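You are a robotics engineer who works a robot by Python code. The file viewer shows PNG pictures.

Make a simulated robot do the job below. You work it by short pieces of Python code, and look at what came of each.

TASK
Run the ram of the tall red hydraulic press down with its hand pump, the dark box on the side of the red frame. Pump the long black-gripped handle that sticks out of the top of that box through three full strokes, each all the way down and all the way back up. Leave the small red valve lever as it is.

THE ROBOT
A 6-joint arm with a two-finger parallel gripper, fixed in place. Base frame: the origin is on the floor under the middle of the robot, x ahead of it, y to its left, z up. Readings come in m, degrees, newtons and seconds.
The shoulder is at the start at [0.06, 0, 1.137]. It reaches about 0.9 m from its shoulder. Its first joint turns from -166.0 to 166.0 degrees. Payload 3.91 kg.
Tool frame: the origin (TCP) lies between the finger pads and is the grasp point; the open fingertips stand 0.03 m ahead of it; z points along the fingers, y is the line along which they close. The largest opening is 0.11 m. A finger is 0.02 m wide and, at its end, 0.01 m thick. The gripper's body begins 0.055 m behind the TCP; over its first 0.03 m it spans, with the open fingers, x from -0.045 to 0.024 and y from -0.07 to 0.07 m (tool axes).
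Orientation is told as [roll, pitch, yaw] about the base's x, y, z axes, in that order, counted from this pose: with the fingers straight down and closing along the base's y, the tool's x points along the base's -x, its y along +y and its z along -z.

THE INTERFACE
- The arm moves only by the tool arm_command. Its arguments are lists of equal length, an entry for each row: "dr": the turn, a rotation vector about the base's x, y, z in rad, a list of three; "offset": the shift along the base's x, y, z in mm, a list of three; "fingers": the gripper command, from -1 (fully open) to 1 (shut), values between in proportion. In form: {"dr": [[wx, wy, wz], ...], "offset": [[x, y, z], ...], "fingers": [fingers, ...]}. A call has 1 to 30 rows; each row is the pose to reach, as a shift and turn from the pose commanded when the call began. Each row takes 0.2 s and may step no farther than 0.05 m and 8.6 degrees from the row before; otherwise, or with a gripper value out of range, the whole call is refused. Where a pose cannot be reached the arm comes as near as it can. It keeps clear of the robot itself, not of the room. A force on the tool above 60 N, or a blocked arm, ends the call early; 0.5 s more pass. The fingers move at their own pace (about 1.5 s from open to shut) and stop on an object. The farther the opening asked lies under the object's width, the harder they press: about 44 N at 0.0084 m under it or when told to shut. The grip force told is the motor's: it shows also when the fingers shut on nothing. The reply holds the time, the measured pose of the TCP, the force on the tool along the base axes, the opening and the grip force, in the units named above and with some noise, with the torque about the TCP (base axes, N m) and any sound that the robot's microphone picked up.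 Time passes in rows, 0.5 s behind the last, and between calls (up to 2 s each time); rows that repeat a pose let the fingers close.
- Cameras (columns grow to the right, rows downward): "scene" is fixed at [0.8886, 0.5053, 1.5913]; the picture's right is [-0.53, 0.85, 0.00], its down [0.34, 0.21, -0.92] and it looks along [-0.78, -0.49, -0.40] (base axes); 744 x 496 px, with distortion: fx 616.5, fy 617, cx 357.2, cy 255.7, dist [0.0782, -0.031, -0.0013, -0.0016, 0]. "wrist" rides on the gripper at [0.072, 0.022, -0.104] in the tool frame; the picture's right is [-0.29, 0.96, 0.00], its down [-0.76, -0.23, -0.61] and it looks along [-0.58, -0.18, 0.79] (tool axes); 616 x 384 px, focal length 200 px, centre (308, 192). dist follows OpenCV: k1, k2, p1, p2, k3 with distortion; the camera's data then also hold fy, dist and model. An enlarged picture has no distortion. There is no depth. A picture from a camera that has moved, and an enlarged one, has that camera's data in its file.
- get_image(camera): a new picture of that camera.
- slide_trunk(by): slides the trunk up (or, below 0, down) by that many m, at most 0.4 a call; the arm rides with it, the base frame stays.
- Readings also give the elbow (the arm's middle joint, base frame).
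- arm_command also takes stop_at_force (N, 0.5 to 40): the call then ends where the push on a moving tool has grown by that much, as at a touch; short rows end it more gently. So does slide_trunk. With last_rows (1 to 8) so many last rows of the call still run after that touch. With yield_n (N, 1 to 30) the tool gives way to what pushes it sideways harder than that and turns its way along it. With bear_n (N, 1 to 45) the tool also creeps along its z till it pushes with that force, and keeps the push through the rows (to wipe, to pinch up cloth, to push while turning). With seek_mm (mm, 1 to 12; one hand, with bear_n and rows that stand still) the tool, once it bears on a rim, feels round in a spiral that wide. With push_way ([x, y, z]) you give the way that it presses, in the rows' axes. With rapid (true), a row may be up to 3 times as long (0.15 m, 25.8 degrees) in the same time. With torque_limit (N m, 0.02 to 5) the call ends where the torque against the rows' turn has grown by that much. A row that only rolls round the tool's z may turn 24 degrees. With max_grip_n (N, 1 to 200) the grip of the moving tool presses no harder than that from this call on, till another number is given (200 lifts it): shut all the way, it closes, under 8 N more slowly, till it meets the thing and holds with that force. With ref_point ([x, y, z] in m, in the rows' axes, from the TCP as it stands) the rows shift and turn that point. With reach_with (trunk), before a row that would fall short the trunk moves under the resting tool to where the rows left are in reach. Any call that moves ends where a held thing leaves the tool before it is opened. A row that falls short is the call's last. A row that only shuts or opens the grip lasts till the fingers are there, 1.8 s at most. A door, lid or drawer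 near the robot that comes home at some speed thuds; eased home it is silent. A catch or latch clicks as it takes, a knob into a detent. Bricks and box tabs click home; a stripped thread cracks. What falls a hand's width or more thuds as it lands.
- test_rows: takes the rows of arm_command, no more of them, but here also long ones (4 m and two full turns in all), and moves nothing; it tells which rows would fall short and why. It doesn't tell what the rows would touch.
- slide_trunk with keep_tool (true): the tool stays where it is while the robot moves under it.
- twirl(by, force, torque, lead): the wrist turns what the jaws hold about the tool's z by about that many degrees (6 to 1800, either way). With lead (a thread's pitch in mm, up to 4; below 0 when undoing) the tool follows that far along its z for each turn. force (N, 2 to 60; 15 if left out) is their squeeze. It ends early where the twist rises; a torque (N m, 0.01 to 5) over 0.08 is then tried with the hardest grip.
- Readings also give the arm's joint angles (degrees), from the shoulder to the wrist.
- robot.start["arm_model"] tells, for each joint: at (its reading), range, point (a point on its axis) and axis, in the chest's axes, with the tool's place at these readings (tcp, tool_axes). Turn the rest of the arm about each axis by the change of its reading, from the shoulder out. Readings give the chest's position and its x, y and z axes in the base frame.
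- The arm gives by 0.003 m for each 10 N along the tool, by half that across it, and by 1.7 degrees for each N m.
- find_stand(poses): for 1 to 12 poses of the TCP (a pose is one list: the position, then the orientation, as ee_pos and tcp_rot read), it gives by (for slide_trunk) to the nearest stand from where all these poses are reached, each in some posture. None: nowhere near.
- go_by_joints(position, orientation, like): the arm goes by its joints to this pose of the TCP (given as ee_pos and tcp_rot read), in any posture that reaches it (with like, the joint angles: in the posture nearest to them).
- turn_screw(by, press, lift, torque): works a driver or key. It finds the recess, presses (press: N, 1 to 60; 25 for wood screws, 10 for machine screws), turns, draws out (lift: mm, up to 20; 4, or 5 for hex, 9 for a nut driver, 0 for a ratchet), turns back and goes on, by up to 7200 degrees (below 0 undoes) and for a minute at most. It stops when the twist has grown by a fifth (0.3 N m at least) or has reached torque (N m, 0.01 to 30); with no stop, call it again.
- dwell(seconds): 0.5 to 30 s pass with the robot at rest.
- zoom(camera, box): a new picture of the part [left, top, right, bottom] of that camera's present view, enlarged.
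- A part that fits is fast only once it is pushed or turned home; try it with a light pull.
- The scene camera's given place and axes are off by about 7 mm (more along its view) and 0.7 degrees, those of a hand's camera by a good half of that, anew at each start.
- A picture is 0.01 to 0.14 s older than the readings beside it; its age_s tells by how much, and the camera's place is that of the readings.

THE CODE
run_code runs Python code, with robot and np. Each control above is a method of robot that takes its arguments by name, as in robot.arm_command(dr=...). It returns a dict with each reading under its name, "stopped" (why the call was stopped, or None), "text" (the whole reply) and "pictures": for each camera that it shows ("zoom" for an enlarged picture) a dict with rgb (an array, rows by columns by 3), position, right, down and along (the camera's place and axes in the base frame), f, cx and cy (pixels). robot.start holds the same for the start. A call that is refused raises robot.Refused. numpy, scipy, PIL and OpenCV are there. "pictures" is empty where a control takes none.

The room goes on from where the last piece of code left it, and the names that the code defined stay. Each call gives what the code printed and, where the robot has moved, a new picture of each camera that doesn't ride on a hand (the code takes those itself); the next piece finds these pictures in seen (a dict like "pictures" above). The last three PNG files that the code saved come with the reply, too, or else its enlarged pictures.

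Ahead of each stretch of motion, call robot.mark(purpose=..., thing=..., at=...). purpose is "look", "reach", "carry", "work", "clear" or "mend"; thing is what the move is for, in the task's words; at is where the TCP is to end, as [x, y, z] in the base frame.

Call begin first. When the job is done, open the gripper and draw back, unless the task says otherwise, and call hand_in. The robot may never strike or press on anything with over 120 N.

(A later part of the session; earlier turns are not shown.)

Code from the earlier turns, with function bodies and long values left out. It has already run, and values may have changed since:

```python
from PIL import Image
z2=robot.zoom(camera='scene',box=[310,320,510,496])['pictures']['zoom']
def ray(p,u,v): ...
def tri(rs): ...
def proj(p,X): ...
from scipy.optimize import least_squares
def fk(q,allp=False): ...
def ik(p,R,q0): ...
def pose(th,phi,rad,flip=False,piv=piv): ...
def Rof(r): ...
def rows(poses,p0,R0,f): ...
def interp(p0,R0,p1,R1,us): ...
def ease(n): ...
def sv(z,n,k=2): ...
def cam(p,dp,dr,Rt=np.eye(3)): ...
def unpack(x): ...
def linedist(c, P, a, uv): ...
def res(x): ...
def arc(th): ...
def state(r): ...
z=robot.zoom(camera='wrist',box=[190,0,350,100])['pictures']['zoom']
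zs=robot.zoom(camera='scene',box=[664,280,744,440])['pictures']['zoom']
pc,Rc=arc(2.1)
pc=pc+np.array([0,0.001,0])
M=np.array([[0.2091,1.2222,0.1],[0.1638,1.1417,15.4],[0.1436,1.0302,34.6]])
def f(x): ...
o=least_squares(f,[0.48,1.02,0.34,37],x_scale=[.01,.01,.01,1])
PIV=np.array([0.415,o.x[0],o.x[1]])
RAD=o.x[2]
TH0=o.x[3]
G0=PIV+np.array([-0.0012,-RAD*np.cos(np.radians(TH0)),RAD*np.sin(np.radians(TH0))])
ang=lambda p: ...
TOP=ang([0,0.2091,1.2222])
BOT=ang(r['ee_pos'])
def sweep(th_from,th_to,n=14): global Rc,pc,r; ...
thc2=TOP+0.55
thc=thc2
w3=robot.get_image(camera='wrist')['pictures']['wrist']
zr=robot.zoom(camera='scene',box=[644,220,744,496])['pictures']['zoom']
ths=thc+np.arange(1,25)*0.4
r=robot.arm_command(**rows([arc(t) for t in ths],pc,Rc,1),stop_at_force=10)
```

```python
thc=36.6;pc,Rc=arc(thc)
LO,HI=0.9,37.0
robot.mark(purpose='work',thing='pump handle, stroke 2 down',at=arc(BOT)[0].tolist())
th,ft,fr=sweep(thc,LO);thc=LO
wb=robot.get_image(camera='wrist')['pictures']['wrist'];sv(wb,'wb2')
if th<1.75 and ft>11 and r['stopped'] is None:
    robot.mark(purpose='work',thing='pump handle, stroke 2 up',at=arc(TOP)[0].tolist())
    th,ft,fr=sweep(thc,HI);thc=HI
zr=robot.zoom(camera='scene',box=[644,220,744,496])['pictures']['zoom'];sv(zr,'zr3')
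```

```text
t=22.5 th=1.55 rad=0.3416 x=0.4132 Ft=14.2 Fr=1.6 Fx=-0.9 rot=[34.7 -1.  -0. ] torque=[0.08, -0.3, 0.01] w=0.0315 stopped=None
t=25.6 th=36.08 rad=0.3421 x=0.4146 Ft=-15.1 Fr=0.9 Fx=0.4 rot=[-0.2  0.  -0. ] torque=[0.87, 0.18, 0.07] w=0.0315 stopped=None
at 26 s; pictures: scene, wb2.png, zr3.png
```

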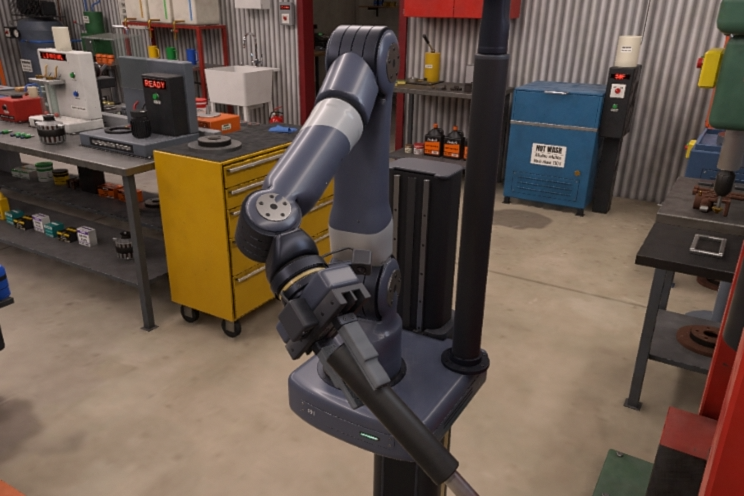

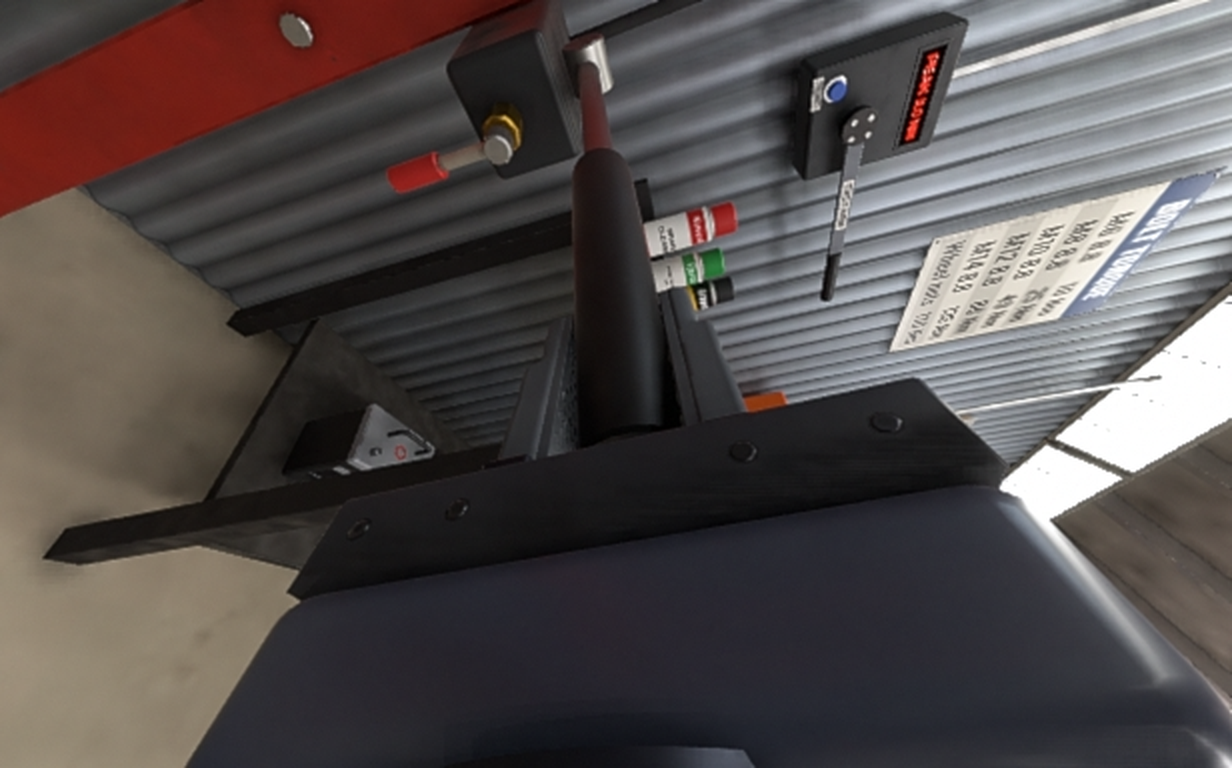

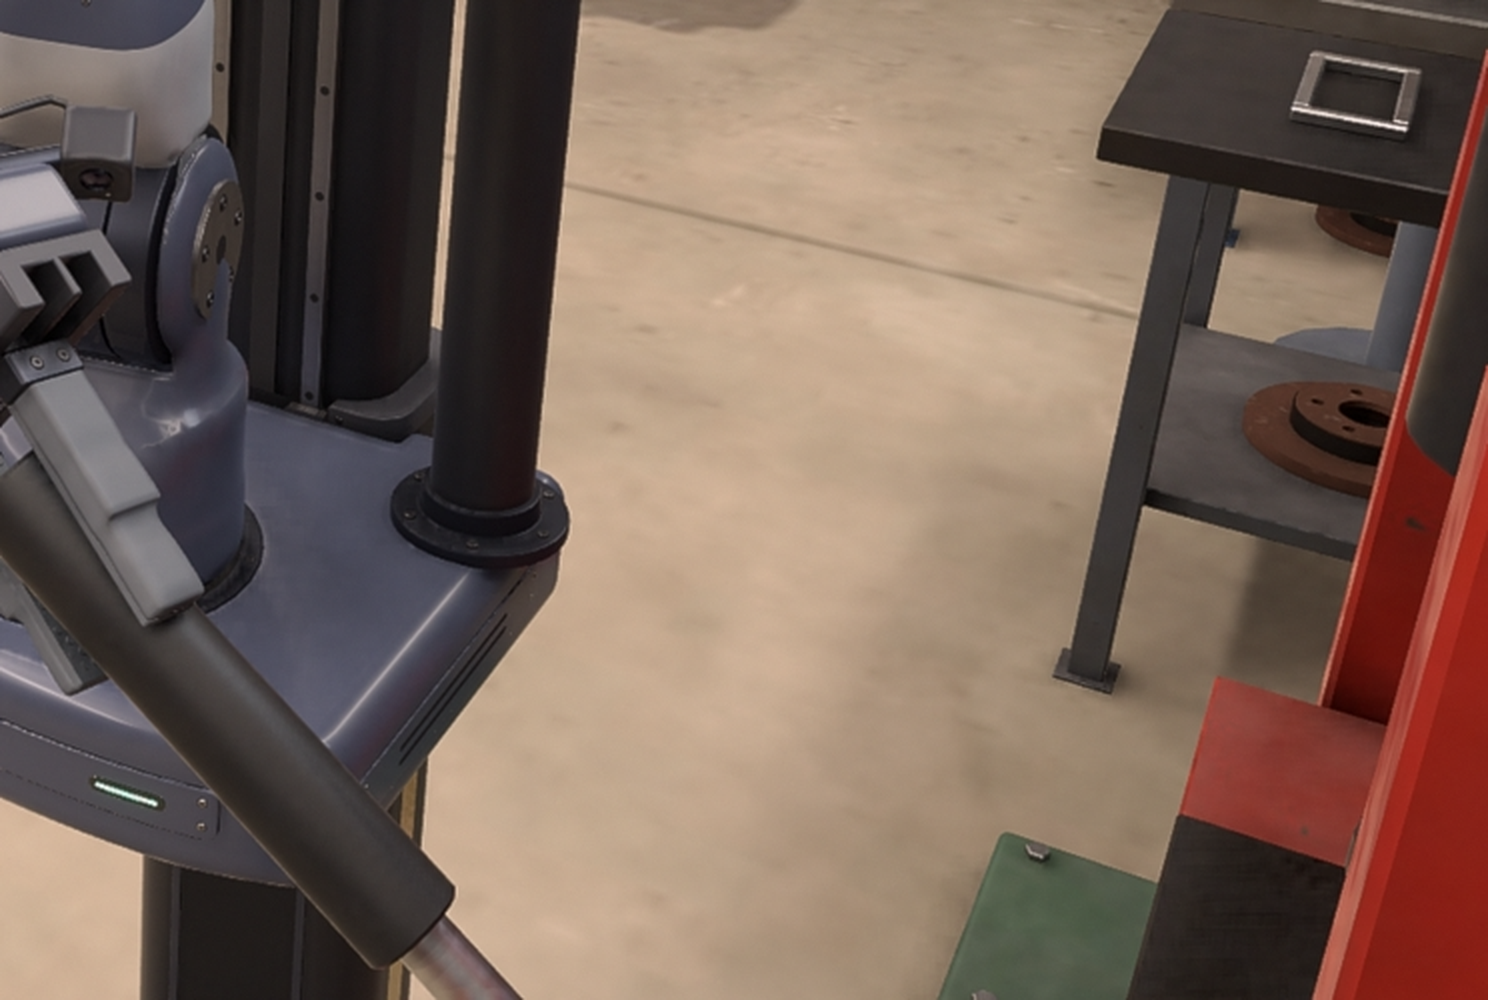

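```python
LO,HI=0.6,36.9
robot.mark(purpose='work',thing='pump handle, stroke 3 down',at=arc(BOT)[0].tolist())
th,ft,fr=sweep(thc,LO);thc=LO
wb=robot.get_image(camera='wrist')['pictures']['wrist'];sv(wb,'wb3')
if 1.2<th<1.75 and ft>14 and r['stopped'] is None:
    robot.mark(purpose='work',thing='pump handle, stroke 3 up',at=arc(TOP)[0].tolist())
    th,ft,fr=sweep(thc,HI);thc=HI
zr=robot.zoom(camera='scene',box=[644,220,744,496])['pictures']['zoom'];sv(zr,'zr4')
ims=[Image.open(n+'.png').crop((1300,700,1420,940)).resize((300,600),Image.LANCZOS) for n in('zr0','zr2','zr3','zr4')]
W=Image.new('RGB',(1200,600))
for i,m in enumerate(ims): W.paste(m,(300*i,0))
W.save('ram.png')
```

```text
t=28.6 th=1.14 rad=0.3432 x=0.4131 Ft=14.8 Fr=1.8 Fx=-1.4 rot=[35. -1. -0.] torque=[0.34, -0.2, -0.42] w=0.0315 stopped=None
at 29 s; pictures: scene, wb3.png, zr4.png, ram.png
```

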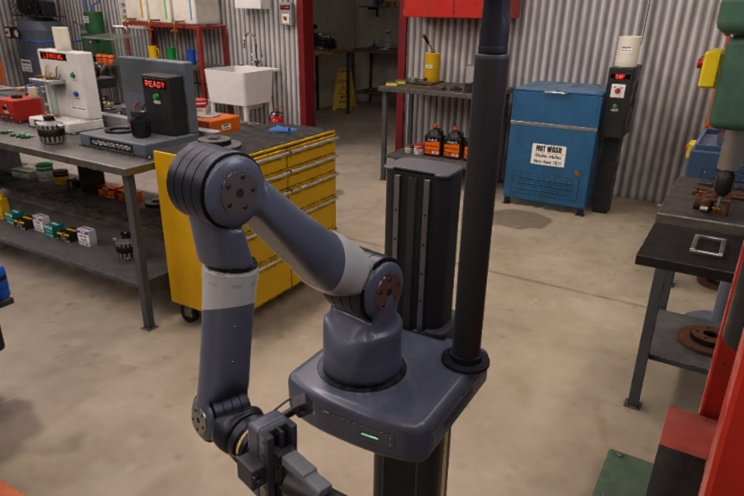

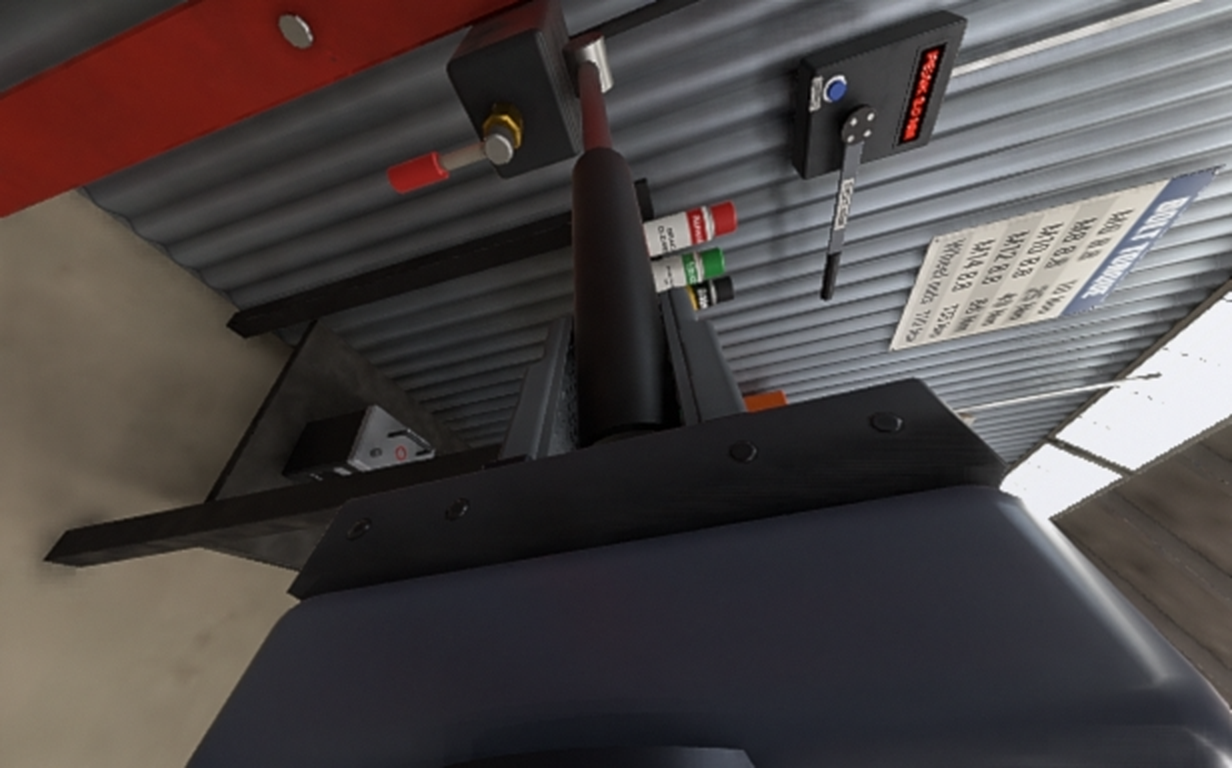

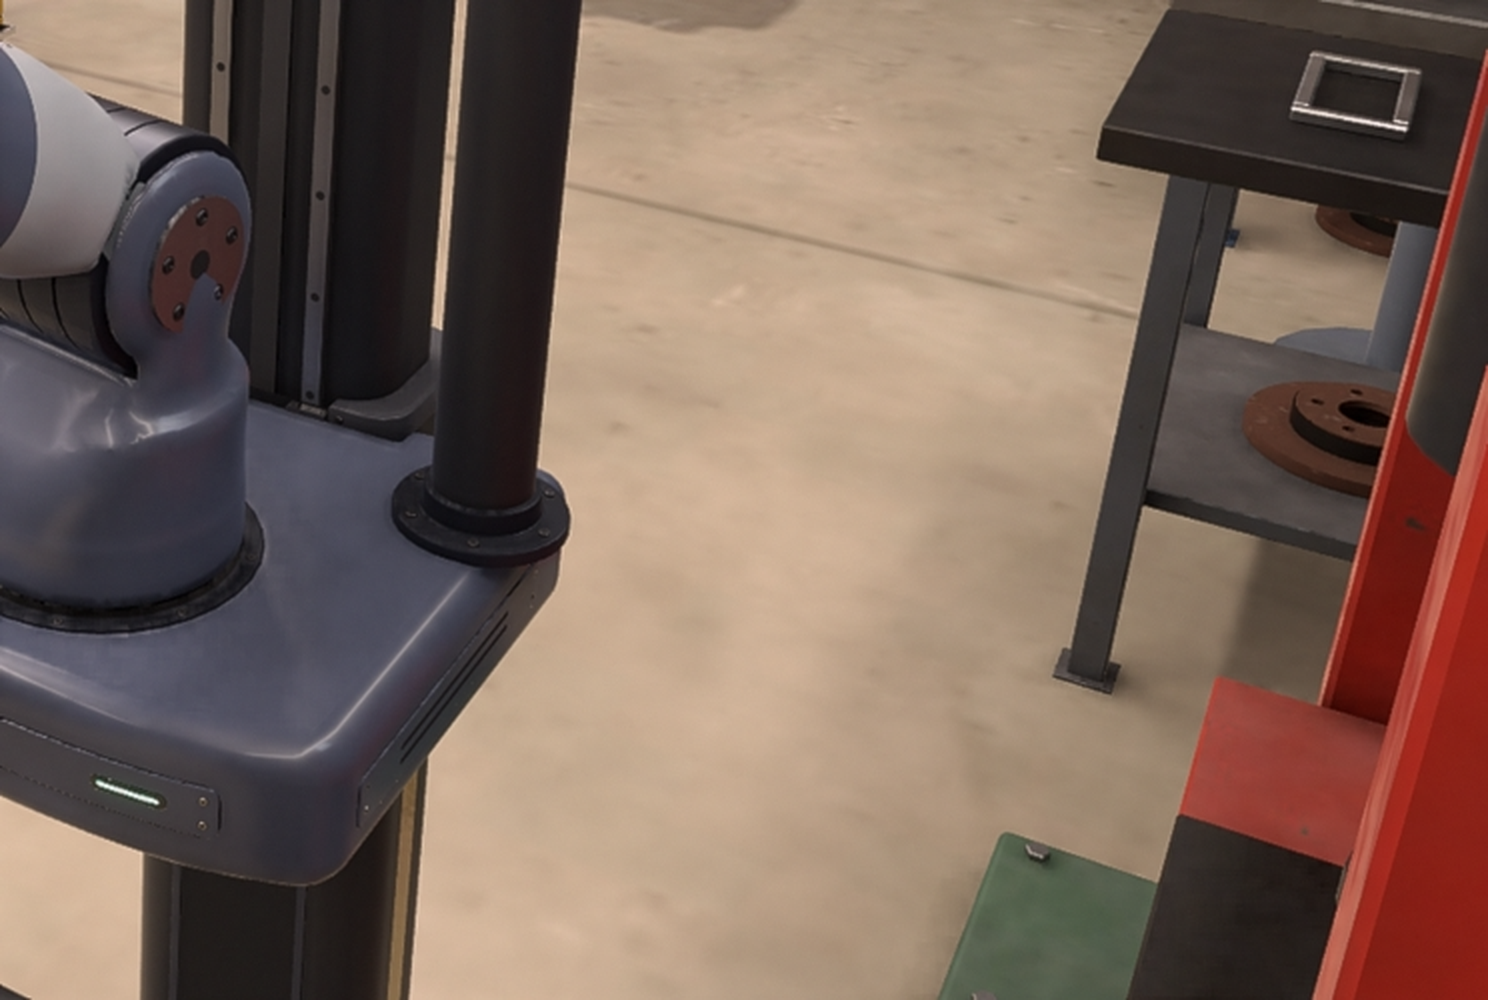

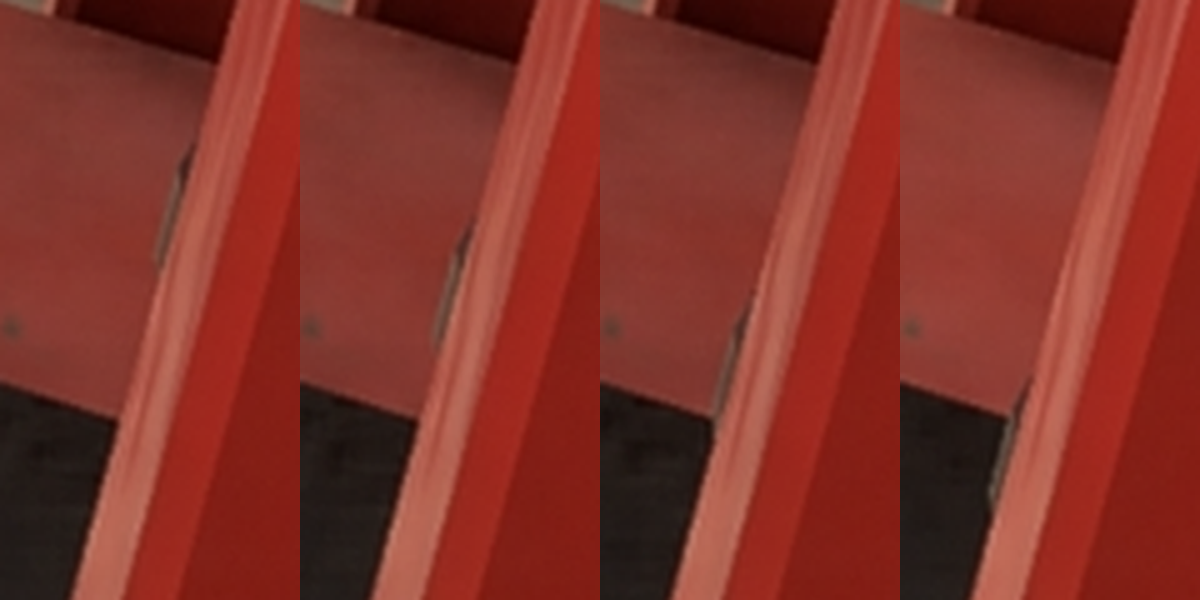

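```python
ths=thc-np.arange(1,25)*0.4
r=robot.arm_command(**rows([arc(t) for t in ths],pc,Rc,1),stop_at_force=16);print(r['text']);state(r)
wb4=robot.get_image(camera='wrist')['pictures']['wrist'];sv(wb4,'wb4')
```

```text
time_s: 29.7
ee_pos: [0.4134, 0.1416, 1.0299]
tcp_rot: [88.6, -1.1, -15.2]
ft_force: [-1.7, 0.2, 12.4]
wrist_torque: [-0.54, -0.06, 0.03]
grip_width: 0.0315
finger_force: 44.1
joint angles: [10.6, 54.7, 0.0, 115.9, 94.4, 87.9, -81.8]
elbow: [0.3371, -0.0528, 1.3709]
joints allow a turn about the tool's z of: [250.0, -90.0]
trunk travel left (down, up): [-0.577, 0.013]
chest position: [0.0006, 0.0, 1.1365]
chest axes: [[1.0, 0.0001, -0.0001], [-0.0001, 1.0, -0.0002], [0.0001, 0.0002, 1.0]]
stopped in row 3: the force on the tool changed by as much as was asked; the commanded pose now lies on the row's line, as far along as the tool got
t=29.7 th=1.45 rad=0.3430 x=0.4134 Ft=12.4 Fr=0.1 Fx=-1.7 rot=[34.6 -0.7  0. ] torque=[-0.54, -0.06, 0.03] w=0.0315 stopped=stopped in row 3: the force on the tool changed by as much as was asked; the commanded pose now lies on the row's line, as far along as the tool got
at 30 s; pictures: scene, wb4.png
```

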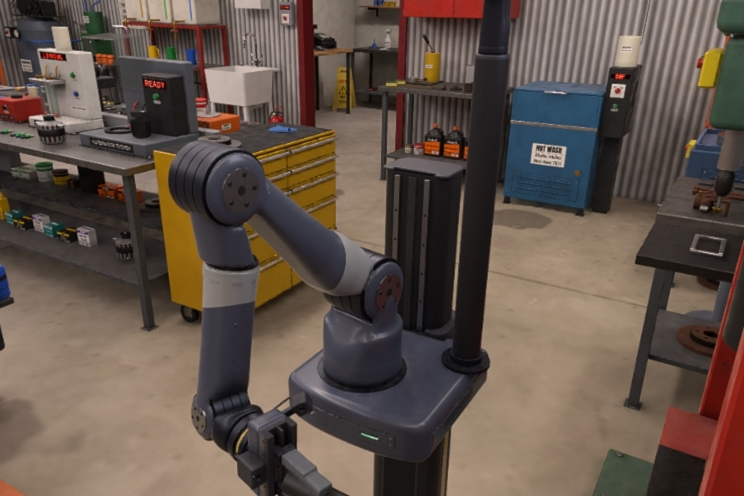

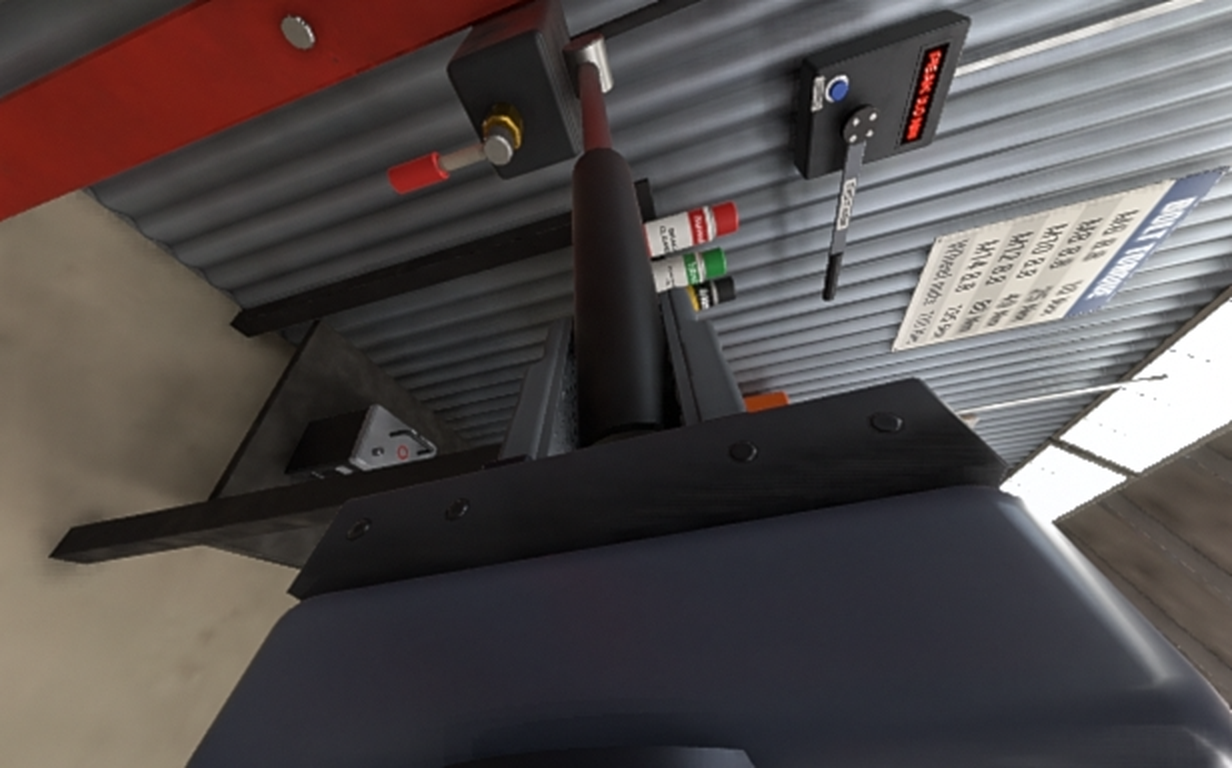

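```python
thc=1.2;pc,Rc=arc(thc)
robot.mark(purpose='work',thing='pump handle, stroke 3 up',at=arc(TOP)[0].tolist())
th,ft,fr=sweep(thc,36.95);thc=36.95
zr=robot.zoom(camera='scene',box=[644,220,744,496])['pictures']['zoom'];sv(zr,'zr5')
```

```text
t=32.9 th=36.24 rad=0.3420 x=0.4138 Ft=-13.5 Fr=4.2 Fx=-0.6 rot=[-0.1  0.1  0.1] torque=[-0.2, 0.5, 0.04] w=0.0315 stopped=None
at 33 s; pictures: scene, zr5.png
```

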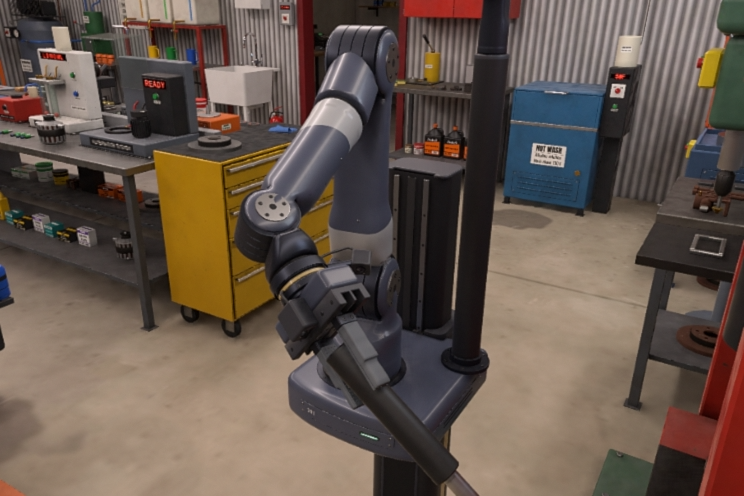

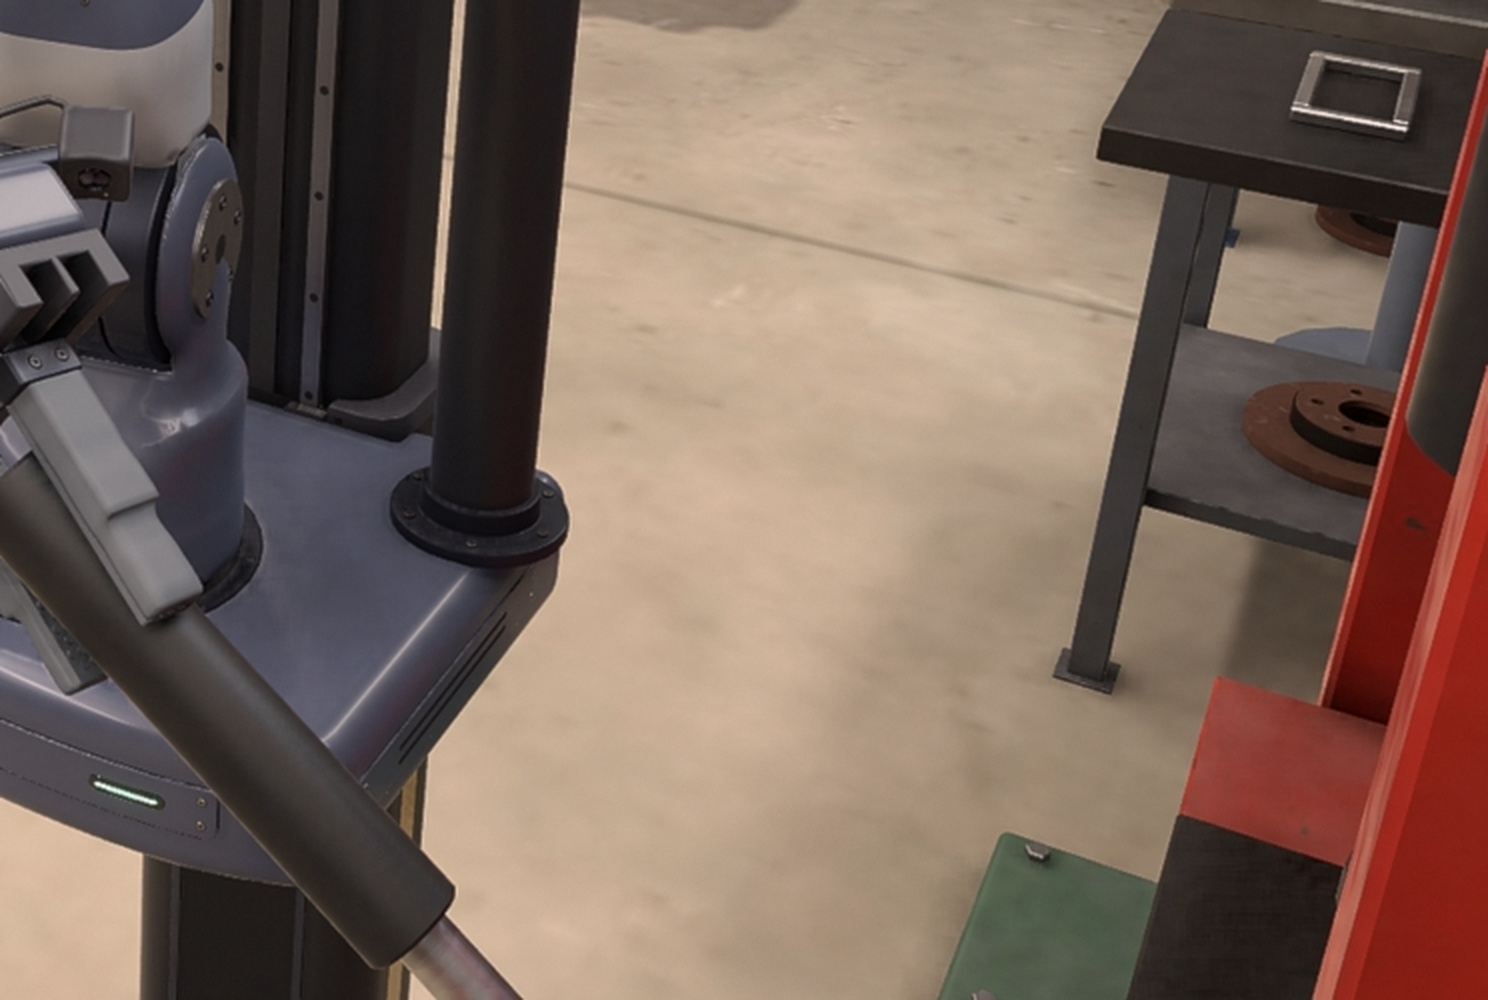

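```python
pend=pc-0.15*Rc[:,2]
ps=[(pc,Rc)]+interp(pc,Rc,pend,Rc,ease(8))
fs=[-0.05]+[-1]*8
robot.mark(purpose='clear',thing='pump handle',at=pend.tolist())
r=robot.arm_command(**rows(ps,pc,Rc,fs));print(r['text'])
pc=pend
we=robot.get_image(camera='wrist')['pictures']['wrist'];sv(we,'we')
ze=robot.zoom(camera='scene',box=[310,320,510,496])['pictures']['zoom']
Image.fromarray(np.hstack([z2['rgb'],ze['rgb']])).save('cmp.png')
zr=robot.zoom(camera='scene',box=[644,220,744,496])['pictures']['zoom'];sv(zr,'zr6')
```

```text
time_s: 36.8
ee_pos: [0.3757, 0.0976, 1.313]
tcp_rot: [54.4, -9.3, -12.1]
ft_force: [0.1, 0.3, -0.8]
wrist_torque: [0.0, 0.04, 0.01]
grip_width: 0.1099
finger_force: 0.1
joint angles: [13.3, -5.0, 0.0, 101.2, 55.4, 82.0, -13.5]
elbow: [-0.001, 0.0132, 1.4936]
joints allow a turn about the tool's z of: [180.0, -150.0]
trunk travel left (down, up): [-0.577, 0.013]
chest position: [-0.0003, 0.0007, 1.1368]
chest axes: [[1.0, 0.0, 0.0], [0.0, 1.0, -0.0004], [0.0, 0.0004, 1.0]]
at 37 s; pictures: scene, we.png, cmp.png, zr6.png
```

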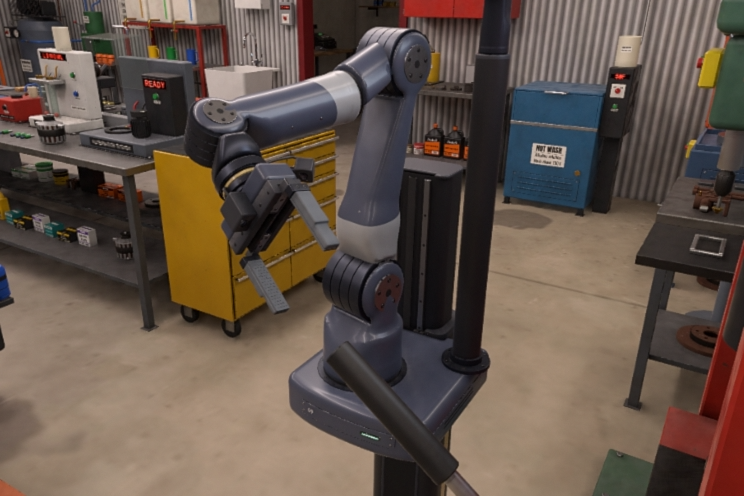

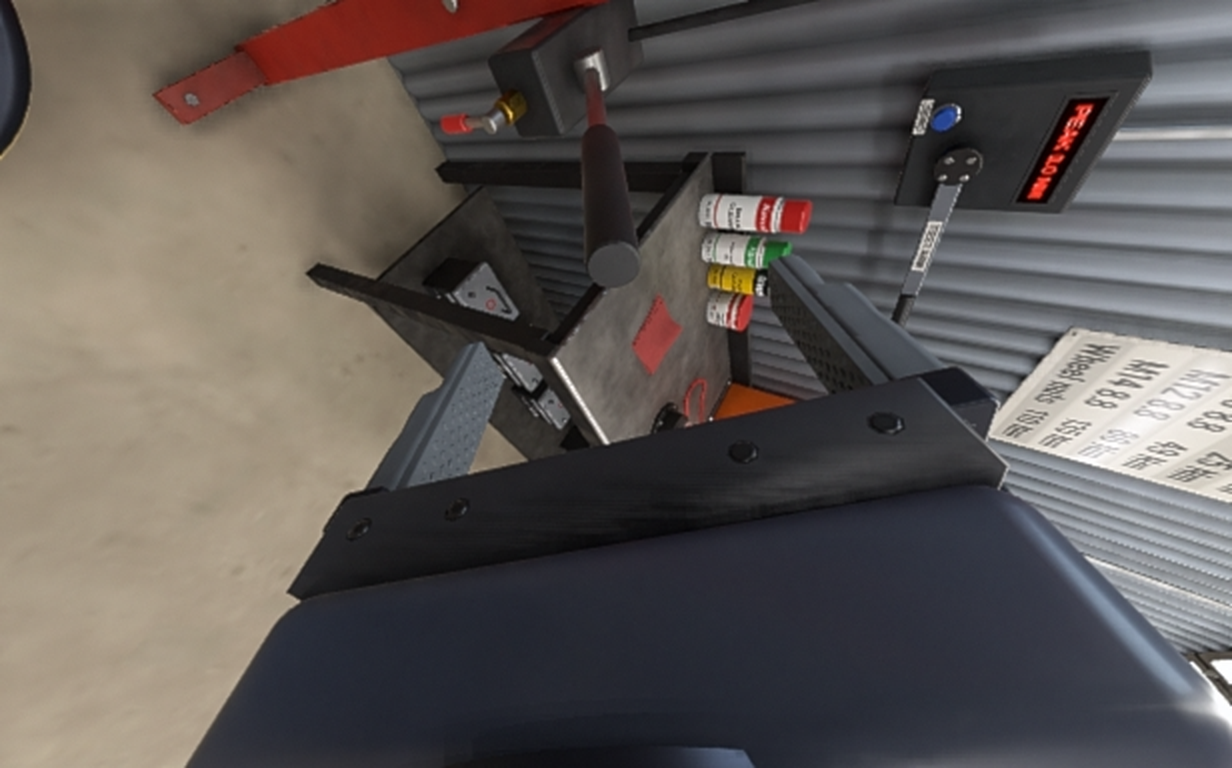

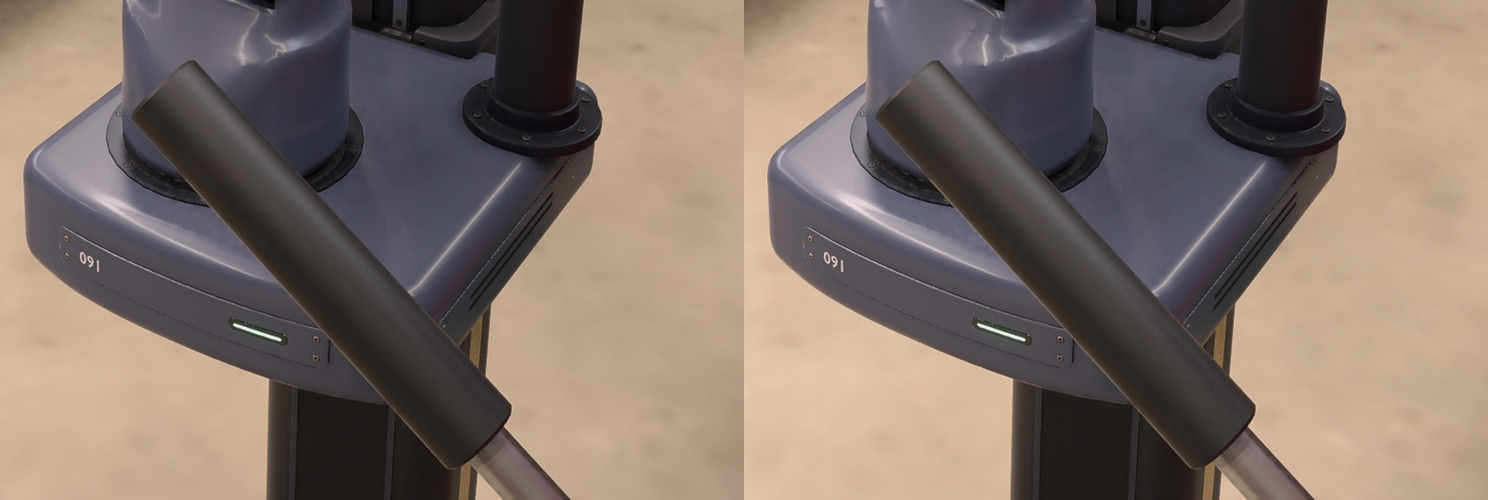

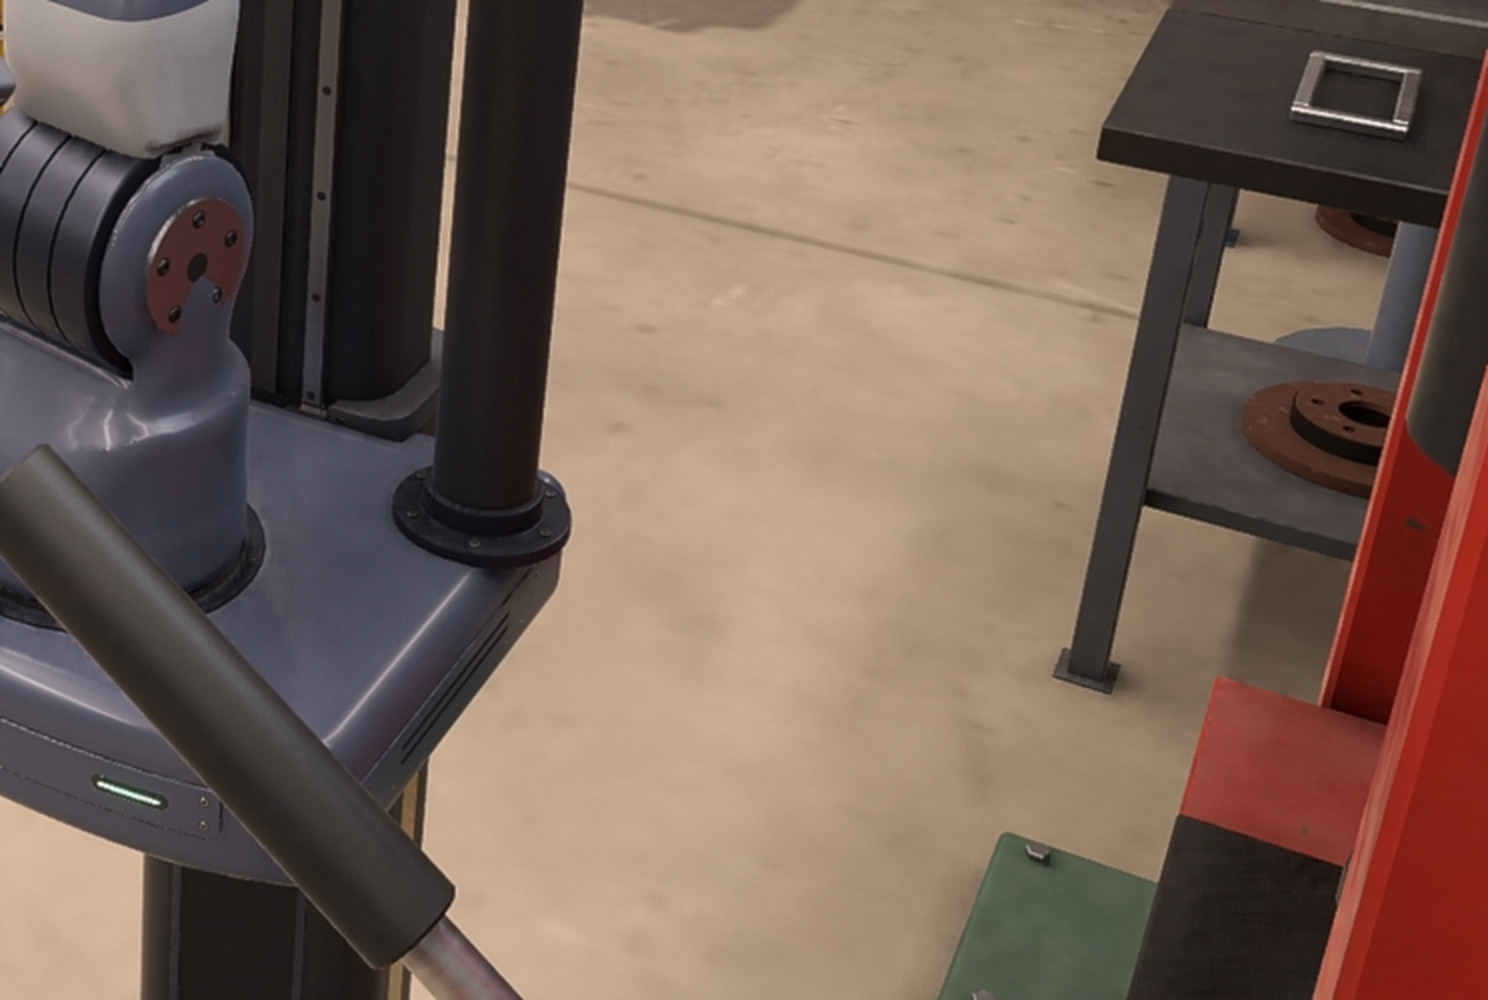

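Request:
hand_in()

```text
Handed in.
```

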